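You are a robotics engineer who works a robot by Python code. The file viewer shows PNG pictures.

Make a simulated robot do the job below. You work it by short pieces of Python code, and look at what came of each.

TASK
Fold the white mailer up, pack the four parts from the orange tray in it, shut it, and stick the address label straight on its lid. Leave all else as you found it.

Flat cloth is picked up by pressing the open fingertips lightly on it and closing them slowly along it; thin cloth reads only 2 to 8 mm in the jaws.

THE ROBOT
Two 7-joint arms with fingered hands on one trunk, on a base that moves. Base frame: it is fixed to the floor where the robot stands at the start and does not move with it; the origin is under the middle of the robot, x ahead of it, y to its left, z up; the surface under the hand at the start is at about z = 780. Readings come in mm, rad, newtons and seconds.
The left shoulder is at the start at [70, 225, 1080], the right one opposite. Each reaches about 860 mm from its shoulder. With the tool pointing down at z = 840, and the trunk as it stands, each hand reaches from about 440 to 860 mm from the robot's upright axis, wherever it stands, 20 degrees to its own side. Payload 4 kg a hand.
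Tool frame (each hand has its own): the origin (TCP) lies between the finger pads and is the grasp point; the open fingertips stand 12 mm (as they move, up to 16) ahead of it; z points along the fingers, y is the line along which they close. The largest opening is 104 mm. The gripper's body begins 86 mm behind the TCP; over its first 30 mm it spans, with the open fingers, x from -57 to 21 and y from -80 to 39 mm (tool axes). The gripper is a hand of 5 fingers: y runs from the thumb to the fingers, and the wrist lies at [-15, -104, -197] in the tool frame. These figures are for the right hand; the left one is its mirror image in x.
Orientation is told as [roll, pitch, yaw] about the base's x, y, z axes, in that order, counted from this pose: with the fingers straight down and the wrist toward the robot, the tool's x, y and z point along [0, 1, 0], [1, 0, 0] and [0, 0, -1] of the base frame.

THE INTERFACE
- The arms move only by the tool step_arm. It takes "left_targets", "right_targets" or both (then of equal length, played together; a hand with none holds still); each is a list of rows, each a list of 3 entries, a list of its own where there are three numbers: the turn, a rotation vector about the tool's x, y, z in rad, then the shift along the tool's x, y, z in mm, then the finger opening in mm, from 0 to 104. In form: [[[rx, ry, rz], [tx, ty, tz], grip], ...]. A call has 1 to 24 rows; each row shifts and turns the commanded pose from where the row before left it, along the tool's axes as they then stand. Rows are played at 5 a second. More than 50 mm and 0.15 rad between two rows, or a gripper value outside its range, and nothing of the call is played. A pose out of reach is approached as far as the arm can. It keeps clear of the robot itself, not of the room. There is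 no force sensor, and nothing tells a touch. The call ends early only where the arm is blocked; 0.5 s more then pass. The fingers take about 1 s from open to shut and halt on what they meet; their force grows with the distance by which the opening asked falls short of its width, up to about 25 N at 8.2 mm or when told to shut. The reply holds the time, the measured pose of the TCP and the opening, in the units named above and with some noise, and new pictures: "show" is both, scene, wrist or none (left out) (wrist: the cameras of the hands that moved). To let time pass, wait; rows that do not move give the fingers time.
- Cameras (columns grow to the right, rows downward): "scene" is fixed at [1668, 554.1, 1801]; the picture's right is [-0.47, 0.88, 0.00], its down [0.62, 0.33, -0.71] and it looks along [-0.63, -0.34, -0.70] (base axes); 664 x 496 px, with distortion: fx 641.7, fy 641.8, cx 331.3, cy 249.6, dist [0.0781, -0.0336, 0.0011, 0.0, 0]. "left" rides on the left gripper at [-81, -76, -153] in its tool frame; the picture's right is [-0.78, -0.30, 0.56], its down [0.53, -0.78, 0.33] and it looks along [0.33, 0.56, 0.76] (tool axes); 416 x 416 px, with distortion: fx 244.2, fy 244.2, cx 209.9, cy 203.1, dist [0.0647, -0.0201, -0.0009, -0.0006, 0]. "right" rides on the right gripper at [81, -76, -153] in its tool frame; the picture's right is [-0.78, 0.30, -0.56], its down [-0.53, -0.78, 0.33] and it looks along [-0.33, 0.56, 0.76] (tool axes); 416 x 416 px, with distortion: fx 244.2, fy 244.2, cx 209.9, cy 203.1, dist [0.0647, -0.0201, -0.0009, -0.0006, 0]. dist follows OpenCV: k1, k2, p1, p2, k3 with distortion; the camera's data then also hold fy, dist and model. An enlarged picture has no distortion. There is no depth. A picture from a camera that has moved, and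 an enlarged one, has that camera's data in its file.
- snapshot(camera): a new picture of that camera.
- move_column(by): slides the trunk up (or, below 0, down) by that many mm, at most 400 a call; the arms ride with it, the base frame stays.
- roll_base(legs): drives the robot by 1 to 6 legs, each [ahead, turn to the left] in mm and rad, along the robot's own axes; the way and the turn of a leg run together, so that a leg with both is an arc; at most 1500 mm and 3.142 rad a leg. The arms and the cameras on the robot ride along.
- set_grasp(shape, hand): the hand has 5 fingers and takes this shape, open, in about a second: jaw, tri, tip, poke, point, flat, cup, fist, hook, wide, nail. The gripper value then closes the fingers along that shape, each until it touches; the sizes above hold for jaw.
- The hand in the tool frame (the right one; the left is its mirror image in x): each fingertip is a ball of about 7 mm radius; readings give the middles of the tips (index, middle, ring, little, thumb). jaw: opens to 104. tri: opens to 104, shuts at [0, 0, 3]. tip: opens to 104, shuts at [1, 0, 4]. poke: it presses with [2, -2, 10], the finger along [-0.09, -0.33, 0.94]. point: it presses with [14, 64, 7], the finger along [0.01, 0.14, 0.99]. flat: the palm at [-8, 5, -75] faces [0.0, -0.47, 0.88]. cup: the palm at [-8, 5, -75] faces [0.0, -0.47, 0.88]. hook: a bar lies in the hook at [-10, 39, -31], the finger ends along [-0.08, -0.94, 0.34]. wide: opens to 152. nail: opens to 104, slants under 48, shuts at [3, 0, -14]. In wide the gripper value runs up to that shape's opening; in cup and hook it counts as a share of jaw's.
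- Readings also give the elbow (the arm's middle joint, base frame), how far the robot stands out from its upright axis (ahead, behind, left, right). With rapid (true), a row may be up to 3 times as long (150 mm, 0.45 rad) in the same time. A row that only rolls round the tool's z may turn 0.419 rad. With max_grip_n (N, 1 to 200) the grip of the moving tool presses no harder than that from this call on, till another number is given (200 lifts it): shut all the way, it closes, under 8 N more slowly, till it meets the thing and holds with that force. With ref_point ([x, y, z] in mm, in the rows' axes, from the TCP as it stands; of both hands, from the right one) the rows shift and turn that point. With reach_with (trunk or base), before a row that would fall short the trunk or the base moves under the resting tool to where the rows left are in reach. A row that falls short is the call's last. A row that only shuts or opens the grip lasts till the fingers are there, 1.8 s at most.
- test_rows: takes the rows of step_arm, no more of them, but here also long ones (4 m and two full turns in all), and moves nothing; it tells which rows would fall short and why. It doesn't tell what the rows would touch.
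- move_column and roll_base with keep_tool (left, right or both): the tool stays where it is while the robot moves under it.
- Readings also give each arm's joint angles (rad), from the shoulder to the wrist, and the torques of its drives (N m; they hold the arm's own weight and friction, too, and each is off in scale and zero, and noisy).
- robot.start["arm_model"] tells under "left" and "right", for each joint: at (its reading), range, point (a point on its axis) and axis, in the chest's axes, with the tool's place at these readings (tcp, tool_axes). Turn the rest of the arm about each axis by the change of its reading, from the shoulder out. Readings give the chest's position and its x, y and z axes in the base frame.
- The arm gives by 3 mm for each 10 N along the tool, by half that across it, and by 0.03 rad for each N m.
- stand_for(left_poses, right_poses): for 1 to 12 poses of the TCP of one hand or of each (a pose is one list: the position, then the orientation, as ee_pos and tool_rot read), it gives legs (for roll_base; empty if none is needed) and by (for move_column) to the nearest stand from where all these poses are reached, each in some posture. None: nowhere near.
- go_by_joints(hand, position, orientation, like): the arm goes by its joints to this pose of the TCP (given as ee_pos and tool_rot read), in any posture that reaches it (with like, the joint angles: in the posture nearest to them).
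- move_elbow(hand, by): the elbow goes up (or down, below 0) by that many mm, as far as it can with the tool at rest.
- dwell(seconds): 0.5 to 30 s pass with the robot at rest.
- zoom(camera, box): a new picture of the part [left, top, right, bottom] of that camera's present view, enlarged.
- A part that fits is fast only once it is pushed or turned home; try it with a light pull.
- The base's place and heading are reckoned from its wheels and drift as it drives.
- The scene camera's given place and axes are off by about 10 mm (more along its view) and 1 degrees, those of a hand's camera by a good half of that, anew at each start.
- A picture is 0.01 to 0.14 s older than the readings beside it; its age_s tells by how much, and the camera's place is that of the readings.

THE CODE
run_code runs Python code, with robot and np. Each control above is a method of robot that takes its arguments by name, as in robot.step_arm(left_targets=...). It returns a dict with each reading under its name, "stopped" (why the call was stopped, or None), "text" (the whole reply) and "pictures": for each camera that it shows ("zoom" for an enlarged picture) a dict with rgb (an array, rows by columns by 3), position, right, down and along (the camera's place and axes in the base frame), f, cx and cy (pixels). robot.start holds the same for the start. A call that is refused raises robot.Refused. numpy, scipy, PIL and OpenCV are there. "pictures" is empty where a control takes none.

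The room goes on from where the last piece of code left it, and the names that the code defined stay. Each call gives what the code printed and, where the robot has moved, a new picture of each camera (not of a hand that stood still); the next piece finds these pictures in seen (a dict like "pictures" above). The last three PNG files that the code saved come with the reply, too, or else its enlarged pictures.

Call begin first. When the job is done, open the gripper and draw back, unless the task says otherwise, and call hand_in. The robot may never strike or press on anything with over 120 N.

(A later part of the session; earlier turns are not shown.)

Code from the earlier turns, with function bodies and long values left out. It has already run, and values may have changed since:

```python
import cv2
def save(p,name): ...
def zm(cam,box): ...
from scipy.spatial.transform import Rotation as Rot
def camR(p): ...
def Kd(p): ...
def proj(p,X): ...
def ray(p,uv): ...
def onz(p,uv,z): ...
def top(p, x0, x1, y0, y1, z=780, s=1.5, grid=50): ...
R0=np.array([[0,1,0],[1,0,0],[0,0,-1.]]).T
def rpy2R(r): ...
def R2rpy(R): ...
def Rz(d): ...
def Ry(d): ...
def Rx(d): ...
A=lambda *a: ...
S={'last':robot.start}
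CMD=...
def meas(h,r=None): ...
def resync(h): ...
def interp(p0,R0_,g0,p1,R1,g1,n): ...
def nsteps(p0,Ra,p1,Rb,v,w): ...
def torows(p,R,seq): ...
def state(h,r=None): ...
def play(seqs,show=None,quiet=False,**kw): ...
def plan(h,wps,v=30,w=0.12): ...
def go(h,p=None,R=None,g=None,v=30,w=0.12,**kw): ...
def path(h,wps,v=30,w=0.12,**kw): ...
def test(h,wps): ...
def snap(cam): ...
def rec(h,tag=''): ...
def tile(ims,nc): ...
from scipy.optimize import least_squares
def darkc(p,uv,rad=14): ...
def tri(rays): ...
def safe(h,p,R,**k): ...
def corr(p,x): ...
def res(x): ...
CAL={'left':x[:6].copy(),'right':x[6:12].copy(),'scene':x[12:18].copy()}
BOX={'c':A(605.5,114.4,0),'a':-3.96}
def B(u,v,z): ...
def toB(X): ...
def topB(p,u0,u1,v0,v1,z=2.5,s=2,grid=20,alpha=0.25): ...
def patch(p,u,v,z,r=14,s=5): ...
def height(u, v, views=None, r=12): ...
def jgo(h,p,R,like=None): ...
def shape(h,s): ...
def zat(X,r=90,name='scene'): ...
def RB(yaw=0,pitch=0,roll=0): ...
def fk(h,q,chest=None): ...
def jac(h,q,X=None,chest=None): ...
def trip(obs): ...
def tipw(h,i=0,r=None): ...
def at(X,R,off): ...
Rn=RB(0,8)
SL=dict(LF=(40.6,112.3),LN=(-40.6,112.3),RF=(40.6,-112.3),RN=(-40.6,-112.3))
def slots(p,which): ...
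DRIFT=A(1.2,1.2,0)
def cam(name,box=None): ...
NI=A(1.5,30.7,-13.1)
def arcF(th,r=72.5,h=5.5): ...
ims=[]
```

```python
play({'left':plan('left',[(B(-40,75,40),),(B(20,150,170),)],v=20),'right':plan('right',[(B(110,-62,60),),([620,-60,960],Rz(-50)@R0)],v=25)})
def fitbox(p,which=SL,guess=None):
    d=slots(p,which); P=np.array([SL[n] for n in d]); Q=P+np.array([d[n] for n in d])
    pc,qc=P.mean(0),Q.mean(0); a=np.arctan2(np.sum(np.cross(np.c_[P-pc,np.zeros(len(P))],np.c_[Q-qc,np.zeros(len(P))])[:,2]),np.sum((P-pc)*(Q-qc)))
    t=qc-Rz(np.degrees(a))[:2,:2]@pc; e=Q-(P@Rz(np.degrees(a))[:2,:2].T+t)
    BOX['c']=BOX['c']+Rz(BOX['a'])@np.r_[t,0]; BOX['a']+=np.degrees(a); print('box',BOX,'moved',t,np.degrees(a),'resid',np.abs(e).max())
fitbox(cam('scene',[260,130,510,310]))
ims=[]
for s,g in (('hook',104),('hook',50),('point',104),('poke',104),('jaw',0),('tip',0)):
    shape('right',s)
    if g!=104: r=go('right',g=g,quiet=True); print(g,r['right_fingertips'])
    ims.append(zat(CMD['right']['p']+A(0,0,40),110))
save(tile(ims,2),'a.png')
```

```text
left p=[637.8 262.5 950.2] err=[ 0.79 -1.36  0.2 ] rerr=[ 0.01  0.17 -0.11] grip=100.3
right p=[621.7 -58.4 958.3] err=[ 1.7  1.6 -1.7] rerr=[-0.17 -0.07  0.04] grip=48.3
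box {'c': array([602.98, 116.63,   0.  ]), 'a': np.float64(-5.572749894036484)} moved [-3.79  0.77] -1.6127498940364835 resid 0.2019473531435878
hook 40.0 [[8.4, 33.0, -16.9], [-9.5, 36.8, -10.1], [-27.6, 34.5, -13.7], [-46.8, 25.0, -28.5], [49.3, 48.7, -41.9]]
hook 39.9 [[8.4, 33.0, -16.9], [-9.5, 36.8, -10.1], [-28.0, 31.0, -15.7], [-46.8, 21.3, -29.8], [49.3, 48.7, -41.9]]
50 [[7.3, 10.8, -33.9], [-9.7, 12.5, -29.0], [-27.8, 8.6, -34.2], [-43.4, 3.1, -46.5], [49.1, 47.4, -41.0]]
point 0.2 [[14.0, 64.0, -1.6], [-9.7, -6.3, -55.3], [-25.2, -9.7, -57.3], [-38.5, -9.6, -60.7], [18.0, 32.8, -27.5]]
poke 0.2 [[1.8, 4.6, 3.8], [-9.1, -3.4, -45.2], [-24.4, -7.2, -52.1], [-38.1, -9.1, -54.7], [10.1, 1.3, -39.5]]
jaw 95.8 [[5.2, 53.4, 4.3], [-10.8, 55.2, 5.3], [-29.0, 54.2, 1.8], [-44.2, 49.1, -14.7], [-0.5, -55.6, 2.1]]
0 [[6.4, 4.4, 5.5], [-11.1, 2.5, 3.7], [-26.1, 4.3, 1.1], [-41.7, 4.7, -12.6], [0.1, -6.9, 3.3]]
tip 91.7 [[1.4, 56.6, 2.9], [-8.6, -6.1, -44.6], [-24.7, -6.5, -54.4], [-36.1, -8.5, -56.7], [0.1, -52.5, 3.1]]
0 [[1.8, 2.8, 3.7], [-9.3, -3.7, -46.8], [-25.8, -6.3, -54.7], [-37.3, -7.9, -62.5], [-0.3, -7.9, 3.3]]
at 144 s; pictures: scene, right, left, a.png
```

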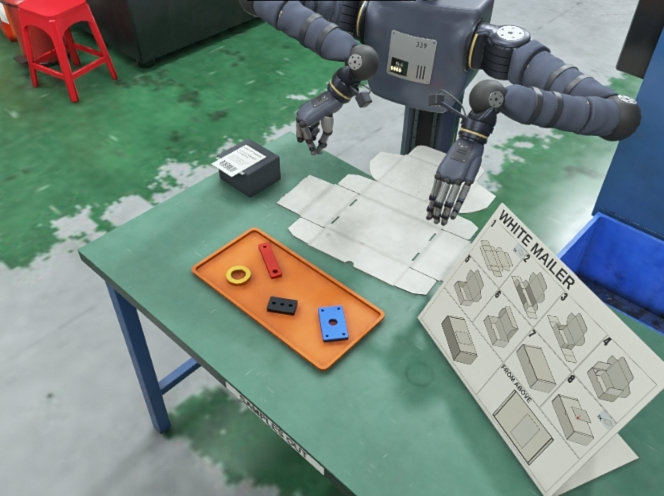

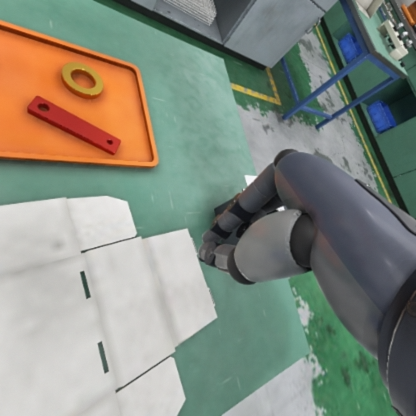

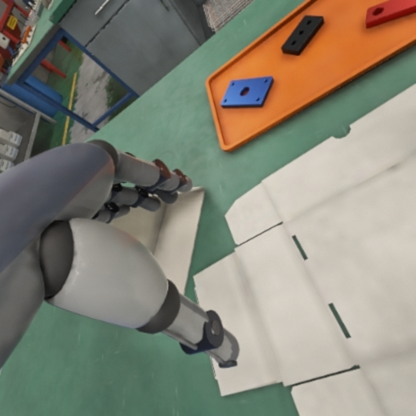

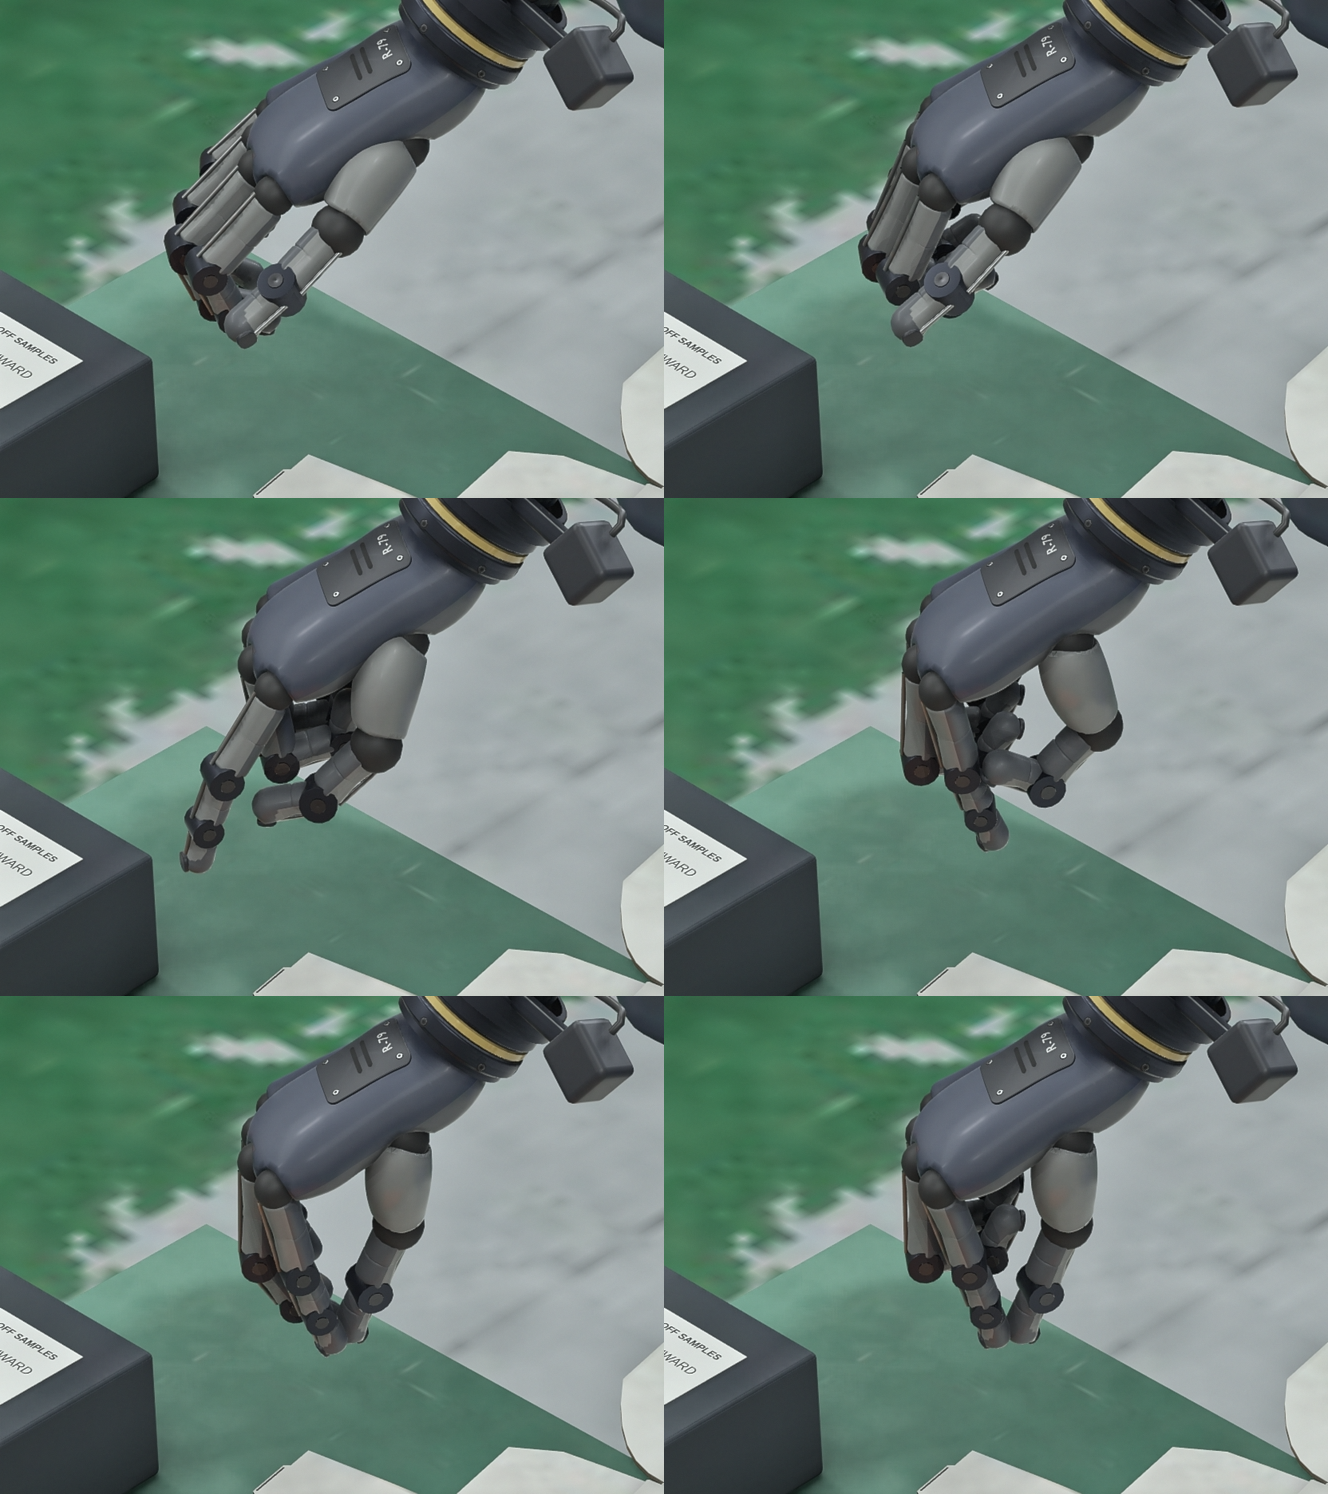

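```python
shape('right','poke')
PK=A(1.8,4.6,3.8)
Rp=RB(70)
print(test('right',[(at(B(-100,-60,120),RB(30),PK),RB(30)),(at(B(-195,-10,40),Rp,PK),Rp),(at(B(-195,-10,-10),Rp,PK),Rp)]))
```

```text
poke 0.1 [[1.8, 2.8, 3.7], [-9.0, -3.1, -42.6], [-25.5, -7.9, -50.0], [-37.1, -8.9, -55.6], [10.3, 0.9, -37.6]]
every row is in reach
right fingertips at the last pose, as now bent (base frame): [[406.0, 124.0, 770.0], [413.0, 113.0, 816.0], [426.0, 103.0, 824.0], [436.0, 97.0, 829.0], [398.0, 126.0, 812.0]]
at 146 s; pictures: scene
```

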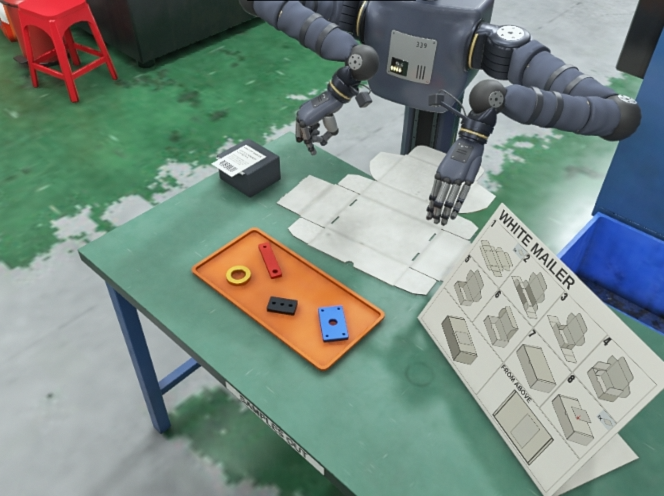

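```python
path('right',[(at(B(-100,-60,120),RB(30),PK),RB(30)),(at(B(-195,-10,40),Rp,PK),Rp),(at(B(-195,-10,14),Rp,PK),Rp)],v=25)
print(S['last']['right_elbow'],S['last']['right_joint angles'])
ims=[]
for z in (9,6,3,0):
    r=go('right',at(B(-195,-10,z),Rp,PK),v=2,quiet=True); print(z,toB(tipw('right')),r['right_joint torques'])
    ims.append(cam('scene',[260,130,510,310]))
save(tile(ims,2),'a.png')
```

```text
right p=[407.5 121.6 797.5] err=[-0.06  0.92 -0.3 ] rerr=[-0.15 -0.05  0.09] grip=0.1
[511.0, -233.0, 1117.1] [1.719, 0.075, -1.96, 2.218, 0.77, -0.929, 1.363]
9 [-195.25  -13.3    10.3 ] [13.06, -0.34, 6.15, -0.44, -0.63, 0.08, 0.06]
6 [-198.16  -11.83    6.89] [12.54, -0.16, 5.85, 0.07, -0.68, 0.05, 0.11]
3 [-196.86  -12.16    3.6 ] [13.37, -0.37, 5.89, -0.1, -0.63, -0.01, 0.08]
0 [-199.92  -15.89    1.  ] [13.23, -0.44, 5.88, -0.14, -0.41, 0.01, -0.05]
at 154 s; pictures: scene, right, a.png
```

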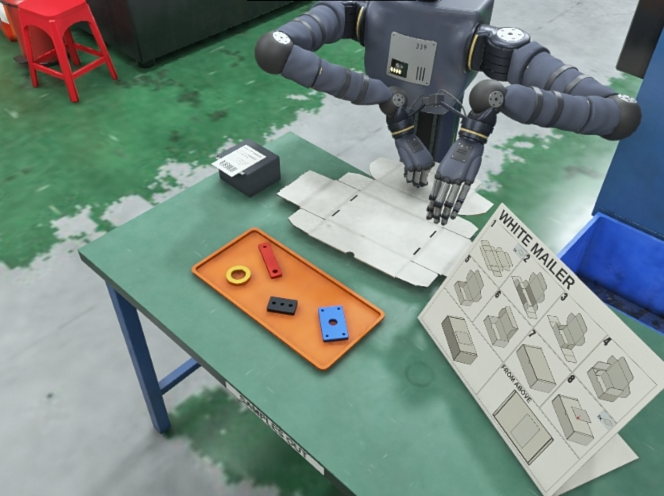

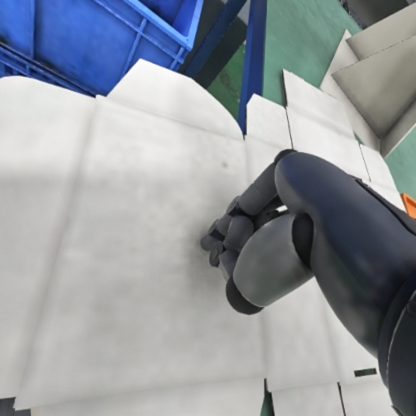

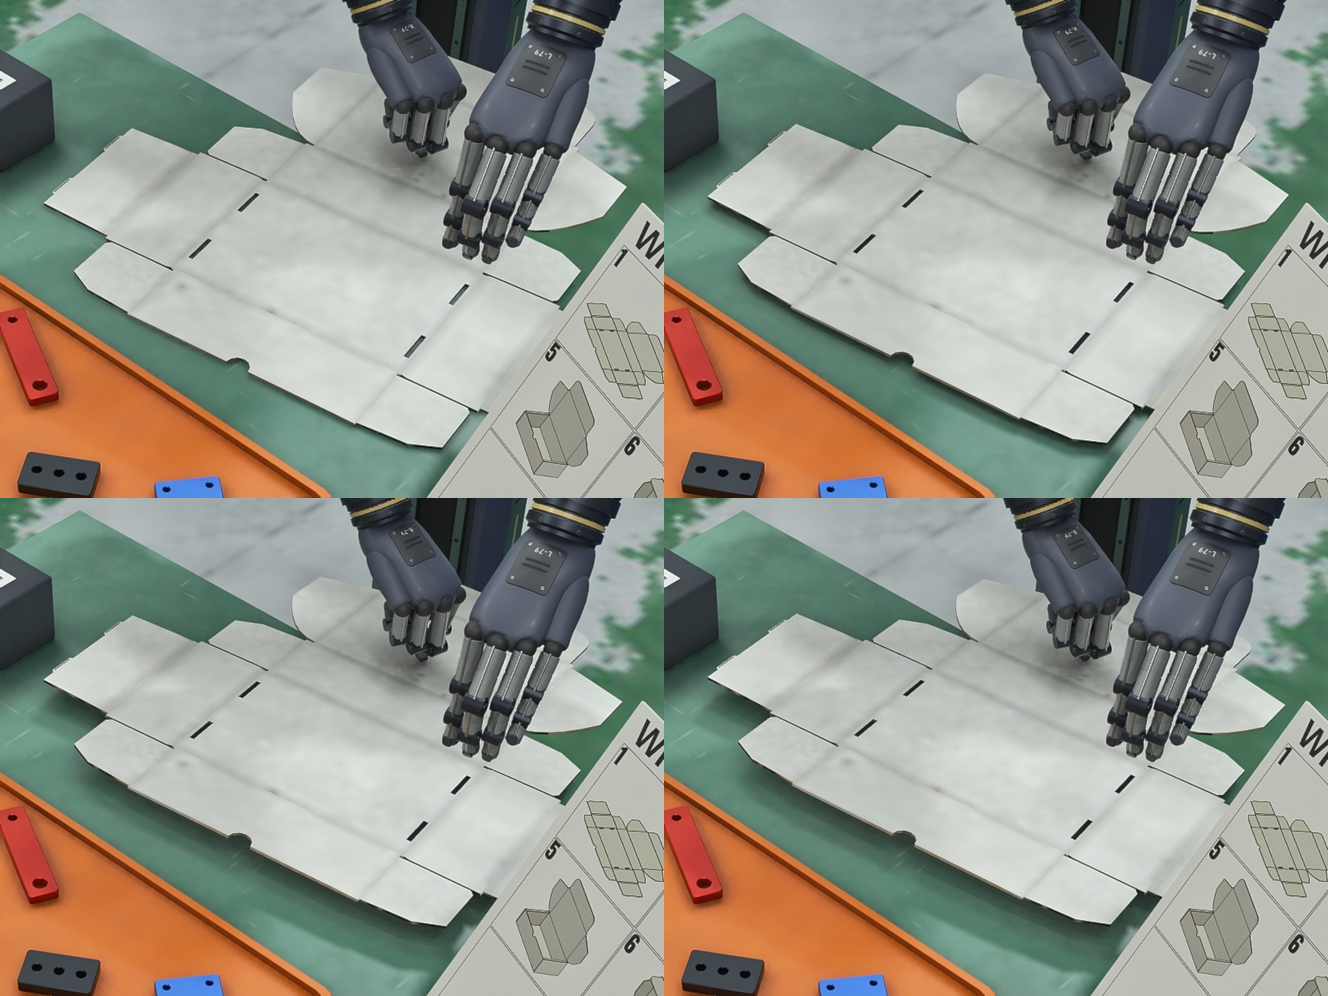

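```python
go('left',B(90,90,150),RB(0),v=20)
shape('left','hook')
r=robot.dwell(seconds=0.5); S['last']=r; print(r['left_fingertips'])
zs_=cam('scene',[260,130,510,310]); pl=cam('left')
save(zs_,'a.png'); save(cv2.resize(pl['rgb'],None,fx=2,fy=2,interpolation=cv2.INTER_CUBIC),'b.png')
for z in (3,20,30,40): print(z,toB(onz(zs_,[(239,334),(129,288)],780+z)))
```

```text
left p=[702.4 197.4 929.2] err=[ 1.11 -0.06 -0.8 ] rerr=[-0.01 -0.06 -0.1 ] grip=100.3
hook 40.3 [[-7.6, 34.2, -16.4], [10.9, 39.1, -10.2], [29.1, 33.0, -13.5], [46.8, 24.6, -28.1], [-50.3, 48.9, -42.4]]
[[-8.2, 32.7, -16.9], [10.8, 36.8, -10.1], [28.4, 31.5, -16.5], [47.6, 21.5, -29.2], [-49.7, 47.9, -42.2]]
3 [[ 115.49  -20.21    3.  ]
 [ 121.89 -133.52    3.  ]]
20 [[ 130.49  -10.89   20.  ]
 [ 136.78 -122.34   20.  ]]
30 [[ 139.31   -5.41   30.  ]
 [ 145.54 -115.76   30.  ]]
40 [[ 148.13    0.07   40.  ]
 [ 154.3  -109.18   40.  ]]
at 158 s; pictures: scene, left, a.png, b.png
```

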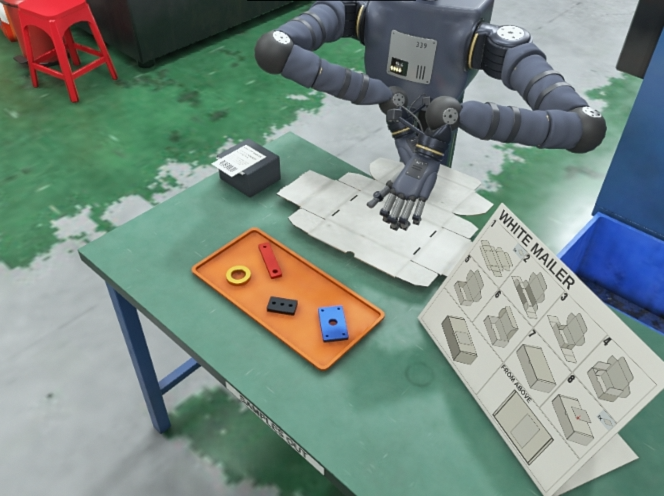

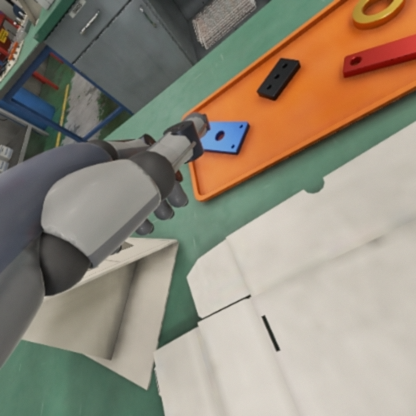

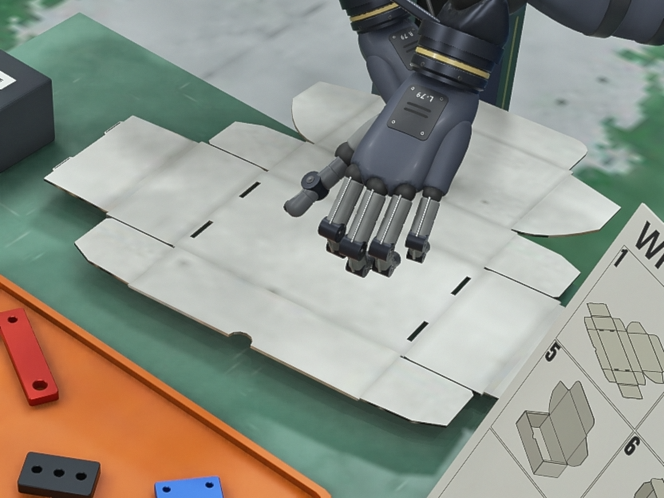

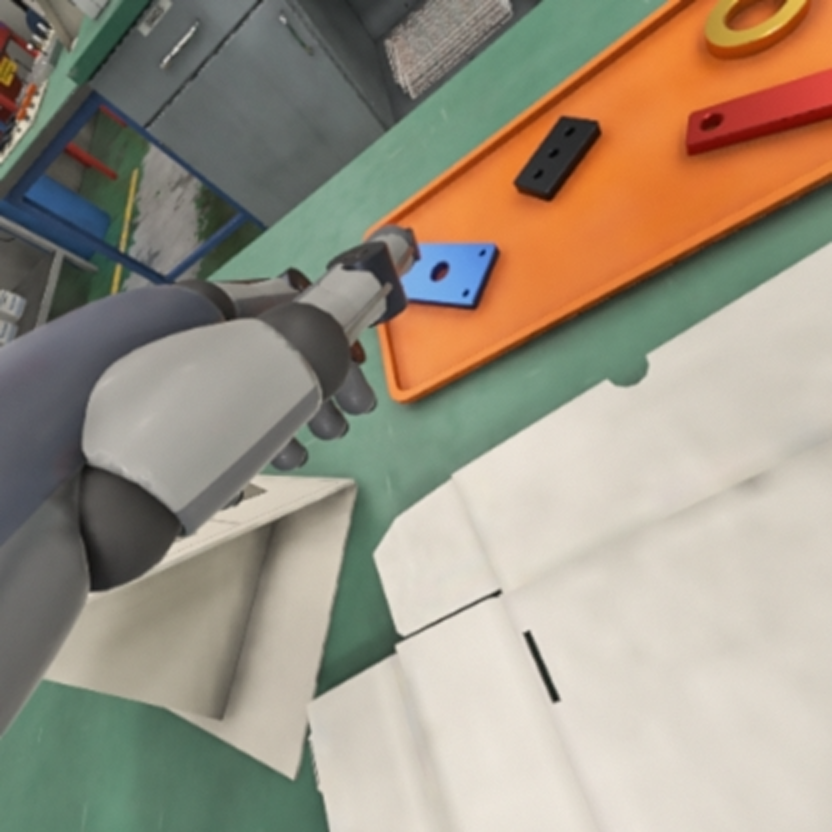

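```python
HK=A(10.8,36.8,-10.1)
def tipsB(h):
    return toB(np.array([tipw(h,i) for i in range(5)]))
Rh=RB(-10,0,-15)
go('right',at(B(-195,-10,-2),Rp,PK),v=2)
path('left',[(at(B(168,45,90),Rh,HK),Rh),(at(B(168,45,11),Rh,HK),Rh)],v=15)
print(tipsB('left'))
a=cam('scene',[260,160,510,340])
go('left',at(B(135,45,11),Rh,HK),v=6)
print(tipsB('left'))
save(tile([a,cam('scene',[260,160,510,340])],2),'a.png')
```

```text
right p=[407.  121.5 781.9] err=[-0.56  0.82  0.1 ] rerr=[-0.15 -0.05  0.03] grip=0.1
left p=[735.  141.4 782. ] err=[-0.6  -1.01 -2.04] rerr=[ 0.21 -0.06 -0.07] grip=40.3
[[160.56  28.2   20.43]
 [167.5   43.86   9.01]
 [165.55  63.15  10.71]
 [159.51  86.37  18.09]
 [169.64  -7.61  55.48]]
left p=[703.6 145.6 784.9] err=[ 0.84 -0.02  0.86] rerr=[ 0.24  0.05 -0.07] grip=40.3
[[128.94  29.32  23.27]
 [135.86  44.99  11.84]
 [133.9   64.28  13.54]
 [127.89  87.49  20.95]
 [138.08  -6.5   58.29]]
at 164 s; pictures: scene, left, a.png
```

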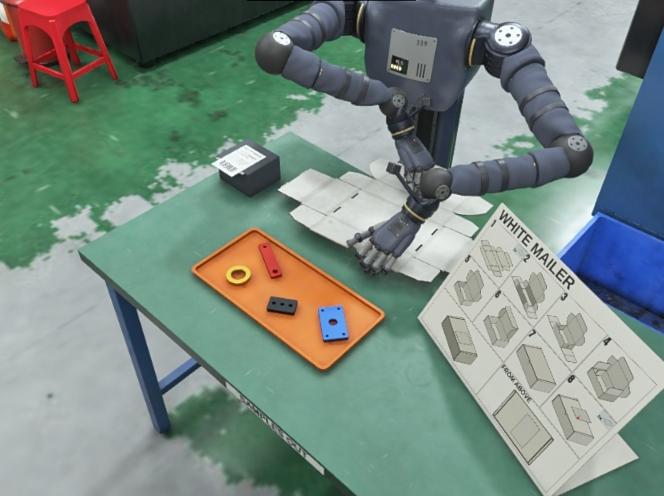

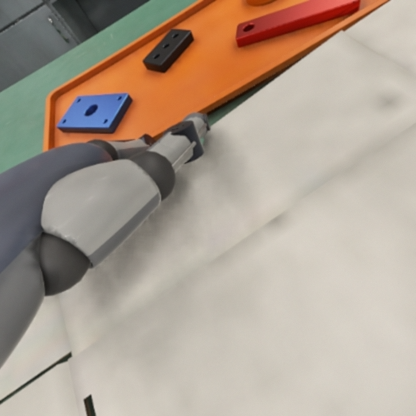

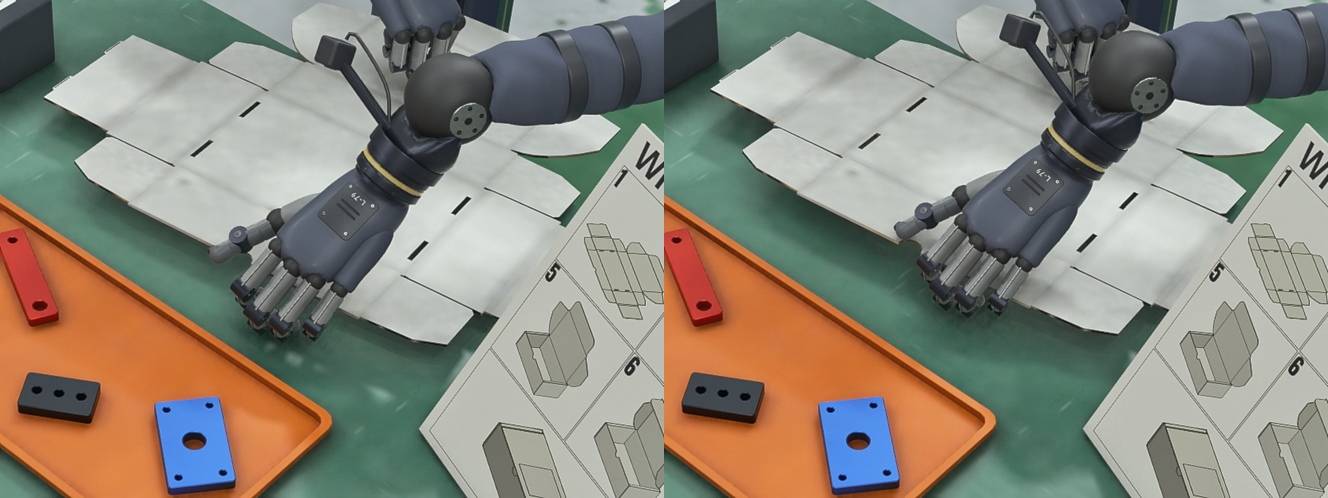

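```python
go('right',at(B(-195,-10,20),Rp,PK),v=3)
path('right',[(at(B(-190,-40,70),Rp,PK),Rp),(B(-60,-90,110),RB(90))],v=20)
shape('right','jaw')
robot.dwell(seconds=0.5)
a=cam('scene',[260,130,510,310]); save(a,'a.png')
print(S['last']['right_elbow'],S['last']['right_joint angles'])
```

```text
right p=[408.2 120.5 805.3] err=[ 0.64 -0.18  1.5 ] rerr=[-0.1  -0.08  0.09] grip=0.1
right p=[533.7  33.7 889.8] err=[-0.82  0.82 -0.2 ] rerr=[ 0.1   0.39 -0.03] grip=0.1
jaw 95.1 [[5.2, 54.6, 4.5], [-10.7, 55.6, 3.1], [-27.3, 49.1, 2.4], [-42.8, 48.8, -14.9], [-0.2, -55.7, 3.2]]
[467.7, -360.2, 1177.6] [1.93, 0.482, -1.948, 1.972, 1.881, -0.625, -0.127]
at 170 s; pictures: scene, right, a.png
```

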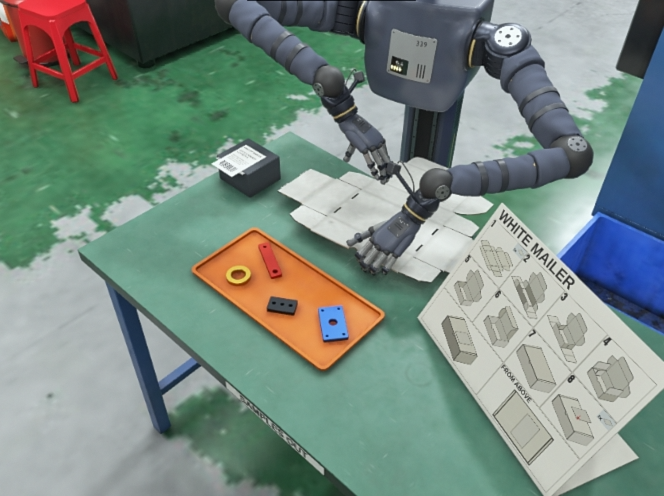

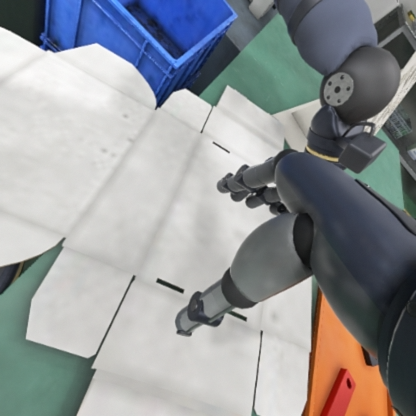

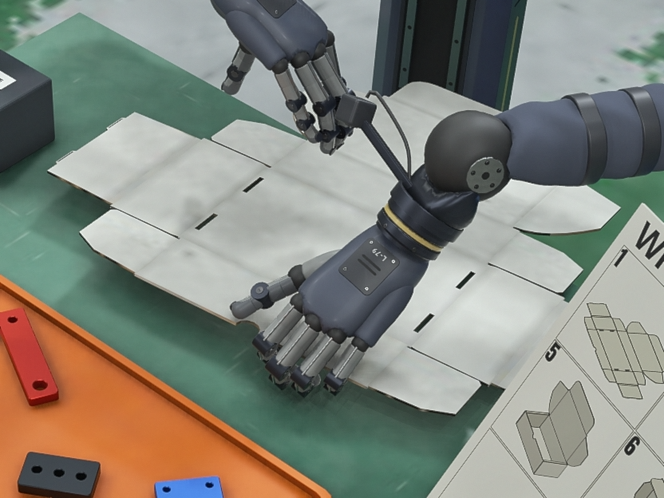

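```python
path('right',[(B(-38,-62,60),RB(90),70),(B(-38,-62,32),)],v=15)
go('right',B(-38,-62,9),v=3)
print(S['last']['right_fingertips'],S['last']['right_joint torques'],tipsB('left'))
a=cam('scene',[260,130,510,310]); save(a,'a.png'); print(slots(a,['RF','LF']))
```

```text
right p=[558.2  59.5 812.1] err=[-0.93  0.89  0.1 ] rerr=[ 0.22 -0.08 -0.03] grip=68.4
right p=[559.8  60.9 797.7] err=[0.67 2.29 8.7 ] rerr=[ 0.82 -0.48 -0.03] grip=69.9
[[5.8, 42.1, 4.4], [-10.9, 41.2, 3.3], [-27.1, 43.5, 0.0], [-42.7, 44.9, -13.0], [0.0, -43.1, 2.4]] [11.48, -1.31, 1.16, -1.35, -0.4, -0.78, 0.02] [[128.84  28.09  22.11]
 [135.72  43.74  10.63]
 [133.79  63.03  12.32]
 [128.1   84.26  21.07]
 [138.14  -7.7   57.12]]
{'RF': array([-8.85, -0.47]), 'LF': array([-12.09,   0.52])}
at 174 s; pictures: scene, right, a.png
```

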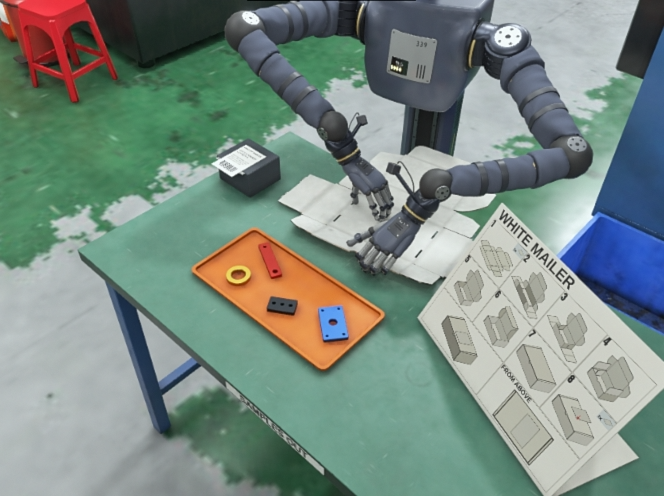

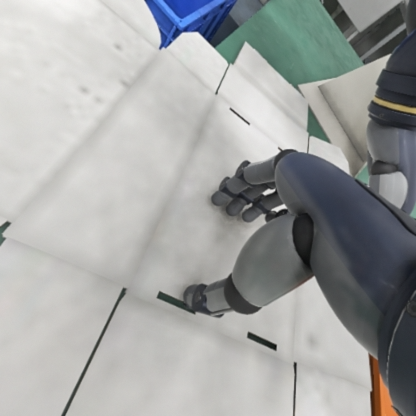

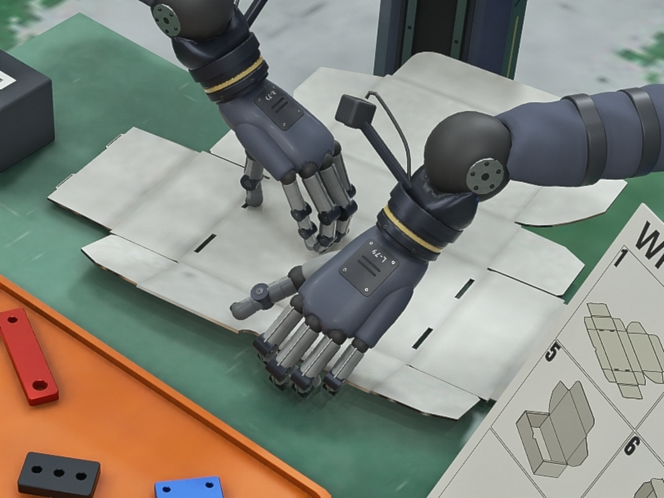

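```python
LOG=[]
_play=play
def play(seqs,**kw):
    q0={h:np.array(S['last'][h+'_joint angles']) for h in seqs}
    r=_play(seqs,**kw)
    for h in seqs: LOG.append(dict(h=h,q=np.array(r[h+'_joint angles']),dq=np.array(r[h+'_joint angles'])-q0[h],tau=np.array(r[h+'_joint torques']),err=meas(h)[0]-CMD[h]['p']))
    return r
def force(h,t0,X=None):
    r=S['last']; J=jac(h,r[h+'_joint angles'],X)[:3]/1000; d=np.array(r[h+'_joint torques'])-np.array(t0)
    W=1/A(1,1,.7,.7,.2,.2,.1); f=np.linalg.lstsq(J.T*W[:,None],-d*W,rcond=None)[0]; return f
go('right',B(-38,-62,50),v=6)
a=cam('scene',[260,130,510,310])
path('right',[(B(12,-66,55),),(B(12,-66,42),)],v=10)
t0=S['last']['right_joint torques']; tl=S['last']['left_joint torques']
for z in (32,26,20,14,8,5):
    r=go('right',B(12,-66,z),v=3,quiet=True); print(z,toB(r['right_ee_pos']),force('right',t0),force('left',tl,tipw('left',1)))
b=cam('scene',[260,130,510,310]); save(tile([a,b],2),'a.png'); print(slots(b,['RF','LF','LN']))
```

```text
right p=[558.   60.2 830.6] err=[-1.13  1.59  0.6 ] rerr=[ 0.22 -0.08 -0.03] grip=70.3
right p=[607.9  50.7 822. ] err=[-0.61  0.93  0.  ] rerr=[ 0.18  0.04 -0.03] grip=70.3
32 [ 11.12 -66.36  31.7 ] [-0.18  0.34 -0.23] [-0.33 -0.05 -0.15]
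26 [ 12.01 -64.16  26.6 ] [0.41 0.63 1.62] [ 0.36 -0.34 -2.08]
20 [ 12.44 -65.43  22.1 ] [0.89 0.39 3.26] [ 0.47 -0.2  -3.58]
14 [ 11.51 -65.22  18.3 ] [0.91 0.75 5.86] [-0.11  0.38 -3.87]
8 [ 12.84 -64.38  15.9 ] [ 0.73  0.53 10.55] [ 0.32  0.27 -5.09]
5 [ 13.   -63.97  15.1 ] [ 0.44 -1.63 16.92] [ 0.45  0.25 -5.45]
{'RF': array([-23.15,   1.53]), 'LF': array([-12.02,   2.34]), 'LN': array([-12.02,   1.2 ])}
at 183 s; pictures: scene, right, a.png
```

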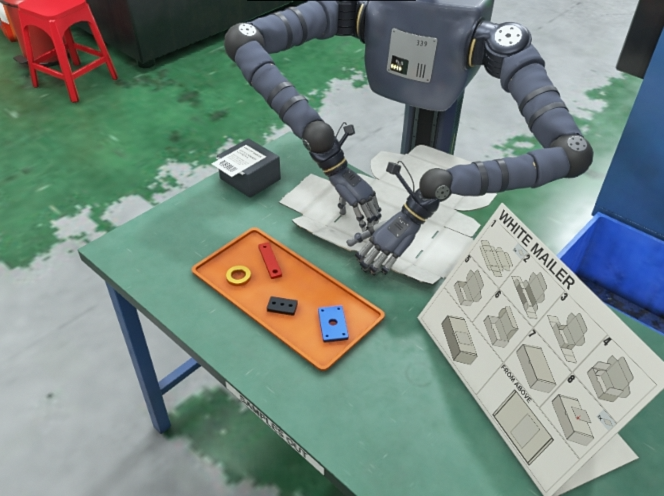

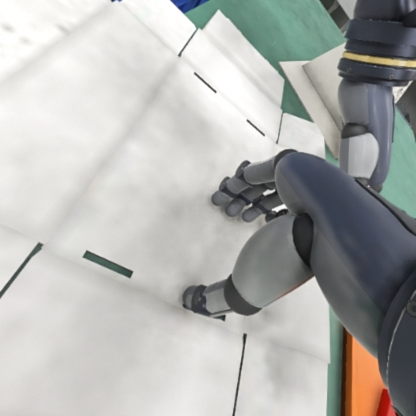

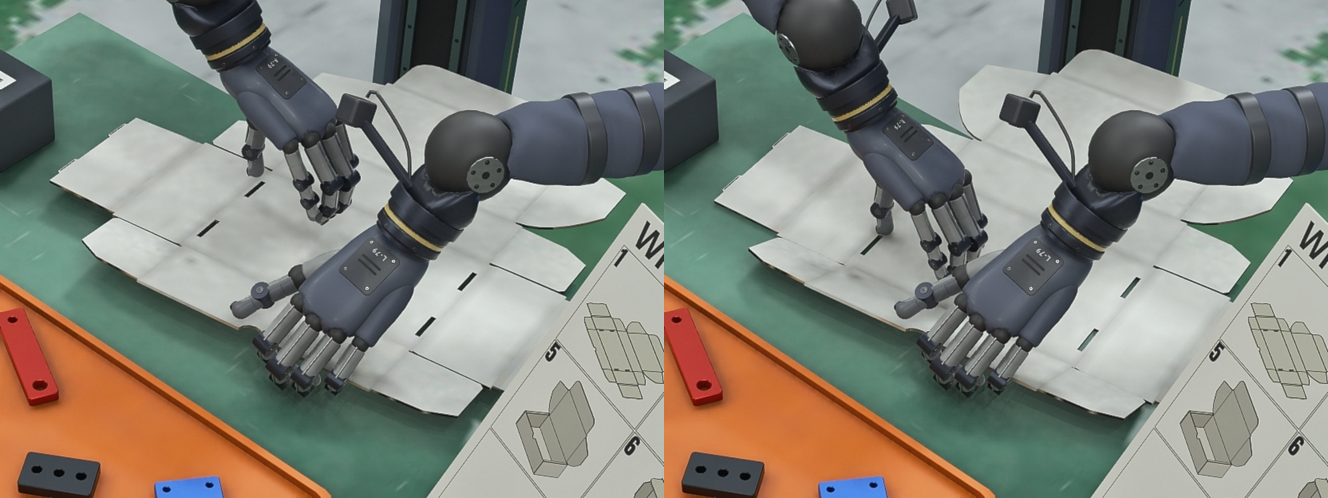

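```python
BOX['c']=B(-11.5,1.5,-780)
pr=cam('right'); fitbox(pr,['RN','LF','LN'])
HI=A(-8.2,32.7,-16.9)
def wallF(th,r,off=8.5):
    t=np.radians(th); return 76.5+r*np.cos(t)+off*np.sin(t), 1.5+r*np.sin(t)-off*np.cos(t)
print(tipsB('left'))
vI=tipsB('left')[0][1]
ims=[]
for th,rr in ((32,65),(42,62),(55,59),(70,57),(82,56),(92,56)):
    u,z=wallF(th,rr); r=go('left',at(B(u,vI,z),Rh,HI),v=4,quiet=True)
    print(th,tipsB('left')[0],force('left',tl,tipw('left',1)),force('right',t0))
    if th in (42,70,92): ims.append(cam('scene',[260,130,510,310]))
    if r['stopped']: break
save(tile(ims,2),'a.png')
```

```text
box {'c': array([594.26, 119.37,   0.  ]), 'a': np.float64(-4.946497380717159)} moved [2.56 0.39] 0.6262525133193246 resid 0.1322097755187599
[[137.73  25.7   21.05]
 [144.42  40.99  10.6 ]
 [142.66  60.3   12.29]
 [136.59  83.53  20.43]
 [146.29 -10.45  57.12]]
32 [136.63  26.29  27.07] [ 0.85  0.21 -5.84] [-0.36 -2.44 17.  ]
42 [130.85  24.05  36.  ] [ 3.38 -0.23 -4.38] [-1.04 -3.12 16.29]
55 [119.33  26.13  47.1 ] [ 4.24 -0.79 -2.03] [-0.62 -2.61 16.86]
70 [105.12  23.48  54.05] [ 4.52 -0.16 -1.83] [-0.62 -2.64 16.25]
82 [94.32 25.65 57.88] [3.17 0.24 0.35] [-0.47 -1.82 16.38]
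92 [84.57 24.98 60.02] [2.22 0.19 1.44] [-0.78 -1.06 15.76]
at 189 s; pictures: scene, left, a.png
```

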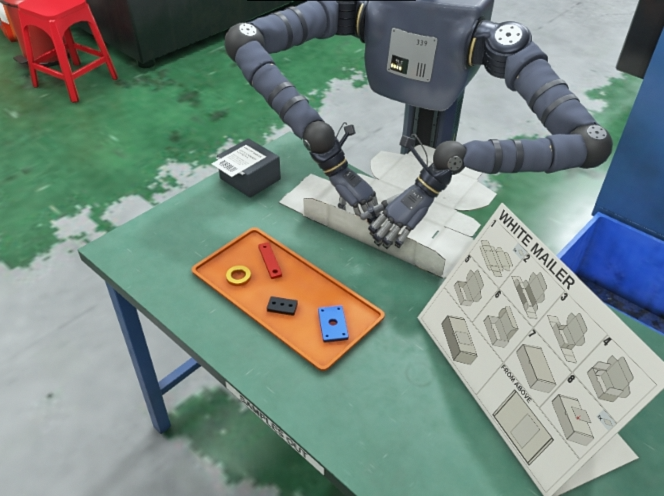

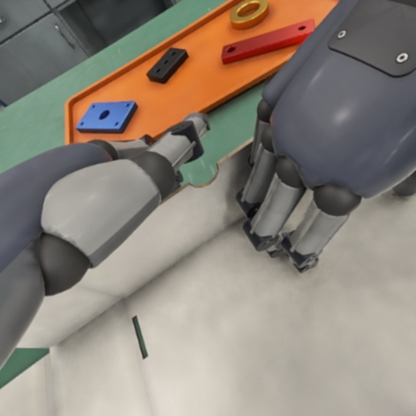

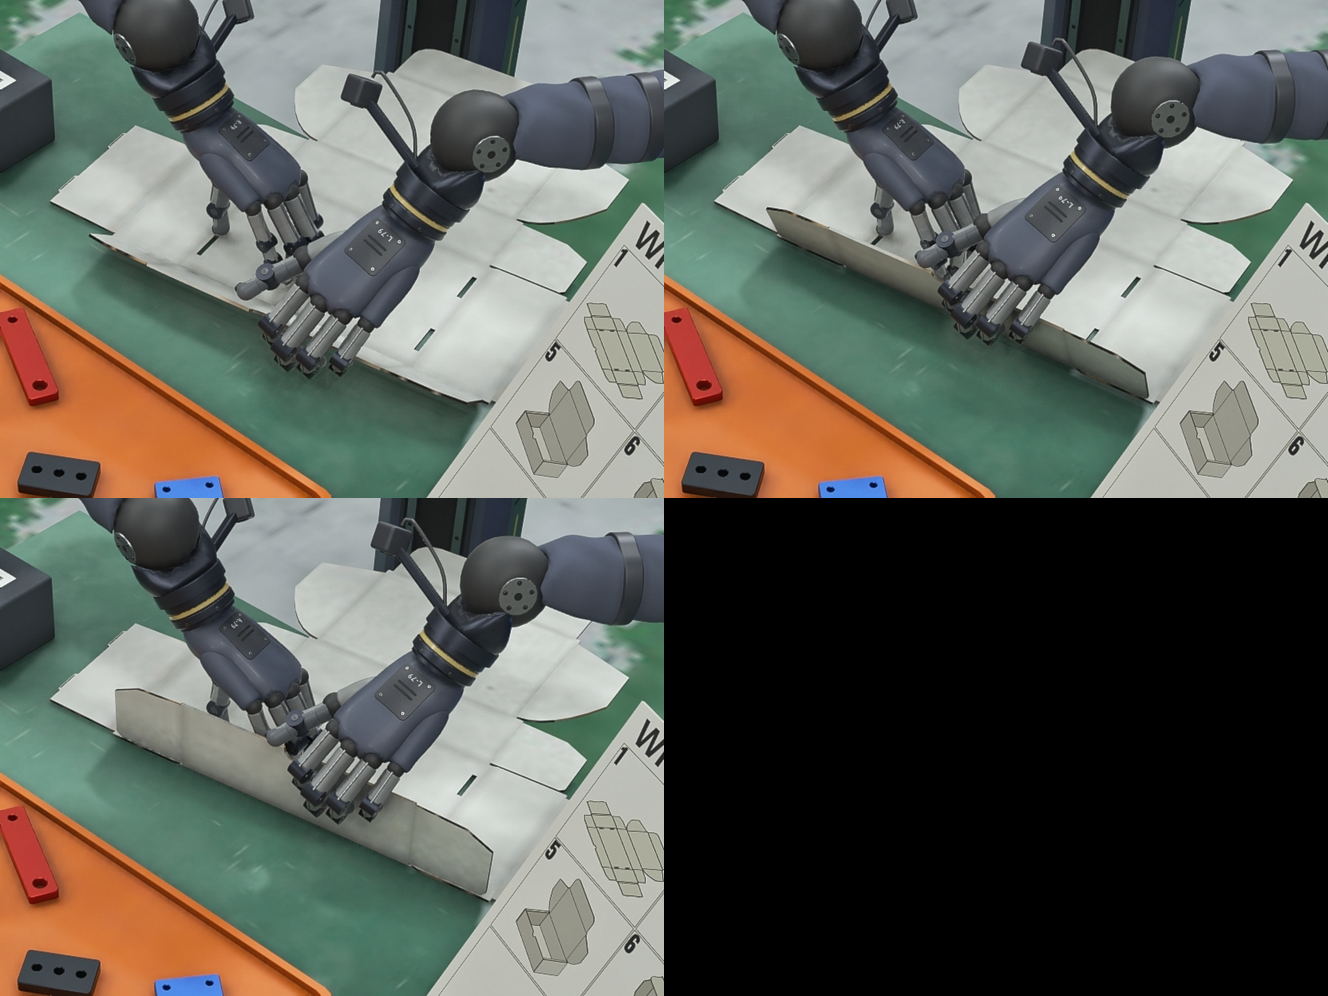

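```python
ANG=dict(F=0,K=0,FL=0,FR=0,KL=0,KR=0,L=0,R=0,L1=0,L2=0,R1=0,R2=0,lid=0,DL=0,DR=0,T=0)
def hinge(P,o,ax,deg): 
    return (np.asarray(P,float)-o)@Rot.from_rotvec(np.asarray(ax,float)*np.radians(deg)).as_matrix().T+o
Z0=1.5
def chain(name,a):
    F=(A(76.5,0,Z0),(0,-1,0),a['F']); K=(A(-76.5,0,Z0),(0,1,0),a['K']); lid=(A(-150,0,Z0),(0,1,0),a['lid'])
    sg=lambda n: 1 if n=='L' else -1
    if name=='base': return []
    if name=='F': return [F]
    if name=='K': return [K]
    if name in('FL','FR','KL','KR'): s=sg(name[1]); return [(A(0,116*s,Z0),(s,0,0),a[name]),F if name[0]=='F' else K]
    if name in('L','R'): s=sg(name); return [(A(0,119.5*s,Z0),(s,0,0),a[name])]
    if name in('L1','R1'): s=sg(name[0]); return [(A(0,192.5*s,Z0),(s,0,0),a[name])]+chain(name[0],a)
    if name in('L2','R2'): s=sg(name[0]); return [(A(0,199.7*s,Z0),(s,0,0),a[name])]+chain(name[0]+'1',a)
    if name=='lid': return [lid,K]
    if name in('DL','DR'): s=sg(name[1]); return [(A(0,107.5*s,Z0),(s,0,0),a[name]),lid,K]
    if name=='T': return [(A(-299,0,Z0),(0,1,0),a['T']),lid,K]
def fold(name,uv,a=None,n=0):
    a=a or ANG; P=np.c_[np.asarray(uv,float).reshape(-1,2),np.full(len(np.asarray(uv).reshape(-1,2)),Z0+n)]
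    for o,ax,d in chain(name,a): P=hinge(P,o,ax,d)
    return P
mir=lambda P,su=1,sv=1:[(u*su,v*sv) for u,v in P]
ear=[(80,116),(80,184),(84,188),(132,188),(145.5,163),(148.5,116)]
OUT=dict(base=[(76.5,119.5),(-76.5,119.5),(-76.5,-119.5),(76.5,-119.5)],F=[(76.5,116),(150,116),(150,-116),(76.5,-116)],K=[(-76.5,116),(-150,116),(-150,-116),(-76.5,-116)],
 FL=ear,FR=mir(ear,1,-1),KL=mir(ear,-1,1),KR=mir(ear,-1,-1),L=[(77.5,119.5),(77.5,192.5),(-77.5,192.5),(-77.5,119.5)],L2=[(73.5,199.7),(71,270),(-71,270),(-73.5,199.7)],
 lid=[(-150,107.5),(-299,107.5),(-299,-107.5),(-150,-107.5)],DL=[(-151,107.5),(-154,121),(-165,138),(-186,156),(-213,171.5),(-269,171.5),(-291,107.5)],T=[(-299,102),(-345,102),(-358,96),(-364,82),(-364,-82),(-358,-96),(-345,-102),(-299,-102)])
OUT['R']=mir(OUT['L'],1,-1);OUT['R2']=mir(OUT['L2'],1,-1);OUT['DR']=mir(OUT['DL'],1,-1)
def BW(P): return np.asarray(P,float)@Rz(BOX['a']).T+BOX['c']+A(0,0,780)
def over(p,a=None,only=None,sc=1):
    im=np.ascontiguousarray(p['rgb'].copy())
    if sc!=1: im=cv2.resize(im,None,fx=sc,fy=sc,interpolation=cv2.INTER_CUBIC)
    for n,o in OUT.items():
        if only and n not in only: continue
        P=fold(n,o,a); P=np.vstack([P,P[:1]]); D=np.vstack([np.linspace(P[i],P[i+1],8) for i in range(len(P)-1)])
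        uv=proj(p,BW(D)); uv=(uv+0.5)*sc-0.5
        for i in range(len(uv)-1):
            if uv[i].min()>-5000 and uv[i+1].min()>-5000: cv2.line(im,tuple(np.round(uv[i]*16).astype(int)),tuple(np.round(uv[i+1]*16).astype(int)),(255,0,0) if len(n)==1 or n in('base','lid') else (0,60,255),1,cv2.LINE_AA,4)
    return im
def fitang(keys,obs,show=True):
    # obs: (picture, panel, flat uv, pixel)
    def f(x):
        a=dict(ANG); a.update(zip(keys,x)); return np.concatenate([proj(p,BW(fold(n,[uv],a)))[0]-px for p,n,uv,px in obs])
    s=least_squares(f,[ANG[k] for k in keys]); ANG.update(zip(keys,s.x.tolist()))
    if show: print(dict(zip(keys,s.x.round(1))),'px',s.fun.round(1))
ANG['F']=92
a=cam('scene',[260,130,510,310])
u,z=wallF(50,57); 
path('left',[(at(B(wallF(70,57)[0],vI,wallF(70,57)[1]),Rh,HI),),(at(B(u,vI,z),Rh,HI),)],v=4)
robot.dwell(seconds=1)
b=cam('scene',[260,130,510,310])
save(tile([over(a),over(b)],2),'a.png')
```

```text
left p=[684.3 146.9 802.3] err=[-0.84  0.05  1.05] rerr=[ 0.23 -0.   -0.13] grip=40.0
at 194 s; pictures: scene, left, a.png
```

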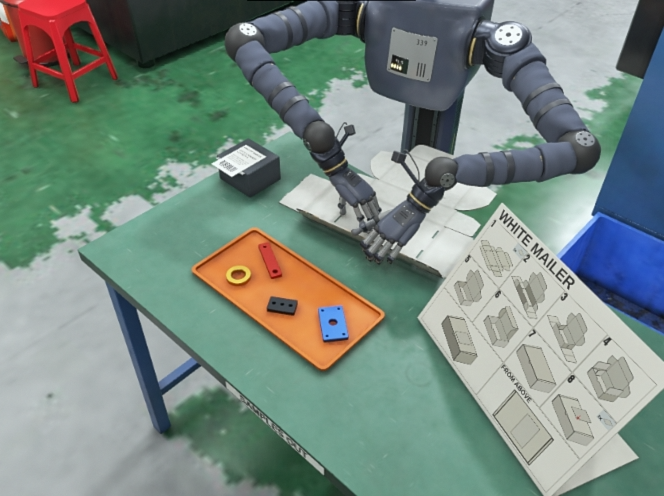

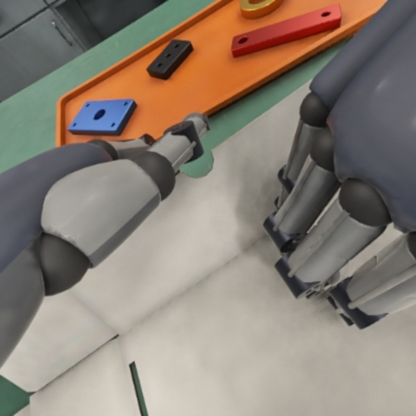

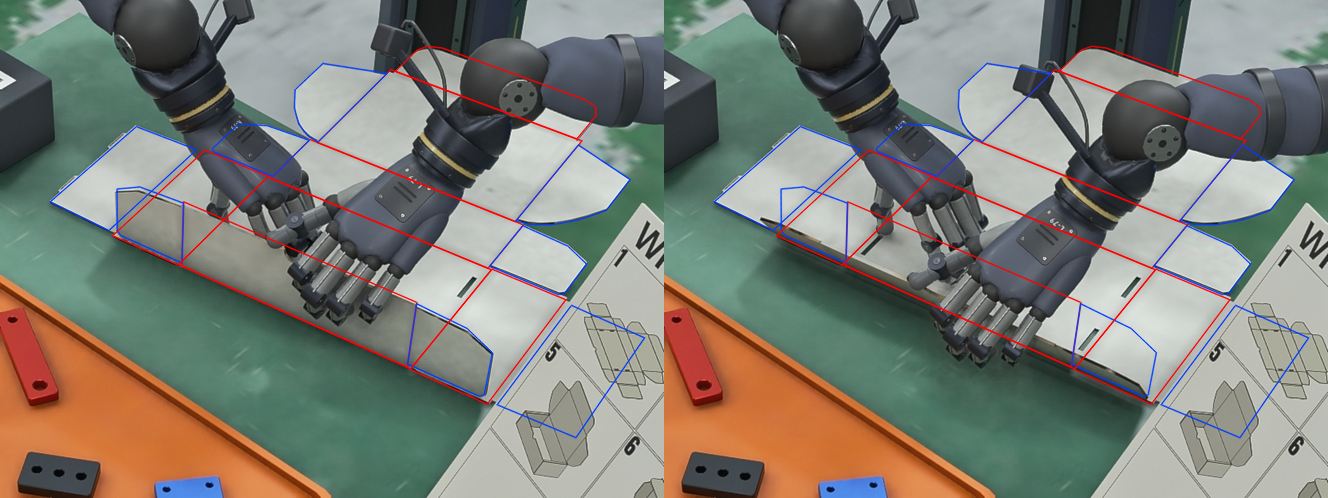

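```python
u,z=wallF(28,60)
go('left',at(B(u,vI,z),Rh,HI),v=3)
robot.dwell(seconds=1)
b=cam('scene',[260,130,510,310]); pr=cam('right')
print(force('left',tl,tipw('left',1)))
ims=[over(b,dict(ANG,F=t),['F','FL','FR']) for t in (40,50)]+[over(pr,dict(ANG,F=t),['F','FL','FR'],sc=1.5) for t in (40,50)]
save(tile(ims,2),'a.png')
```

```text
left p=[698.3 145.8 784.3] err=[-0.6   0.14  0.58] rerr=[ 0.23 -0.   -0.13] grip=40.0
[-0.03 -0.27 -0.28]
at 197 s; pictures: scene, left, a.png
```

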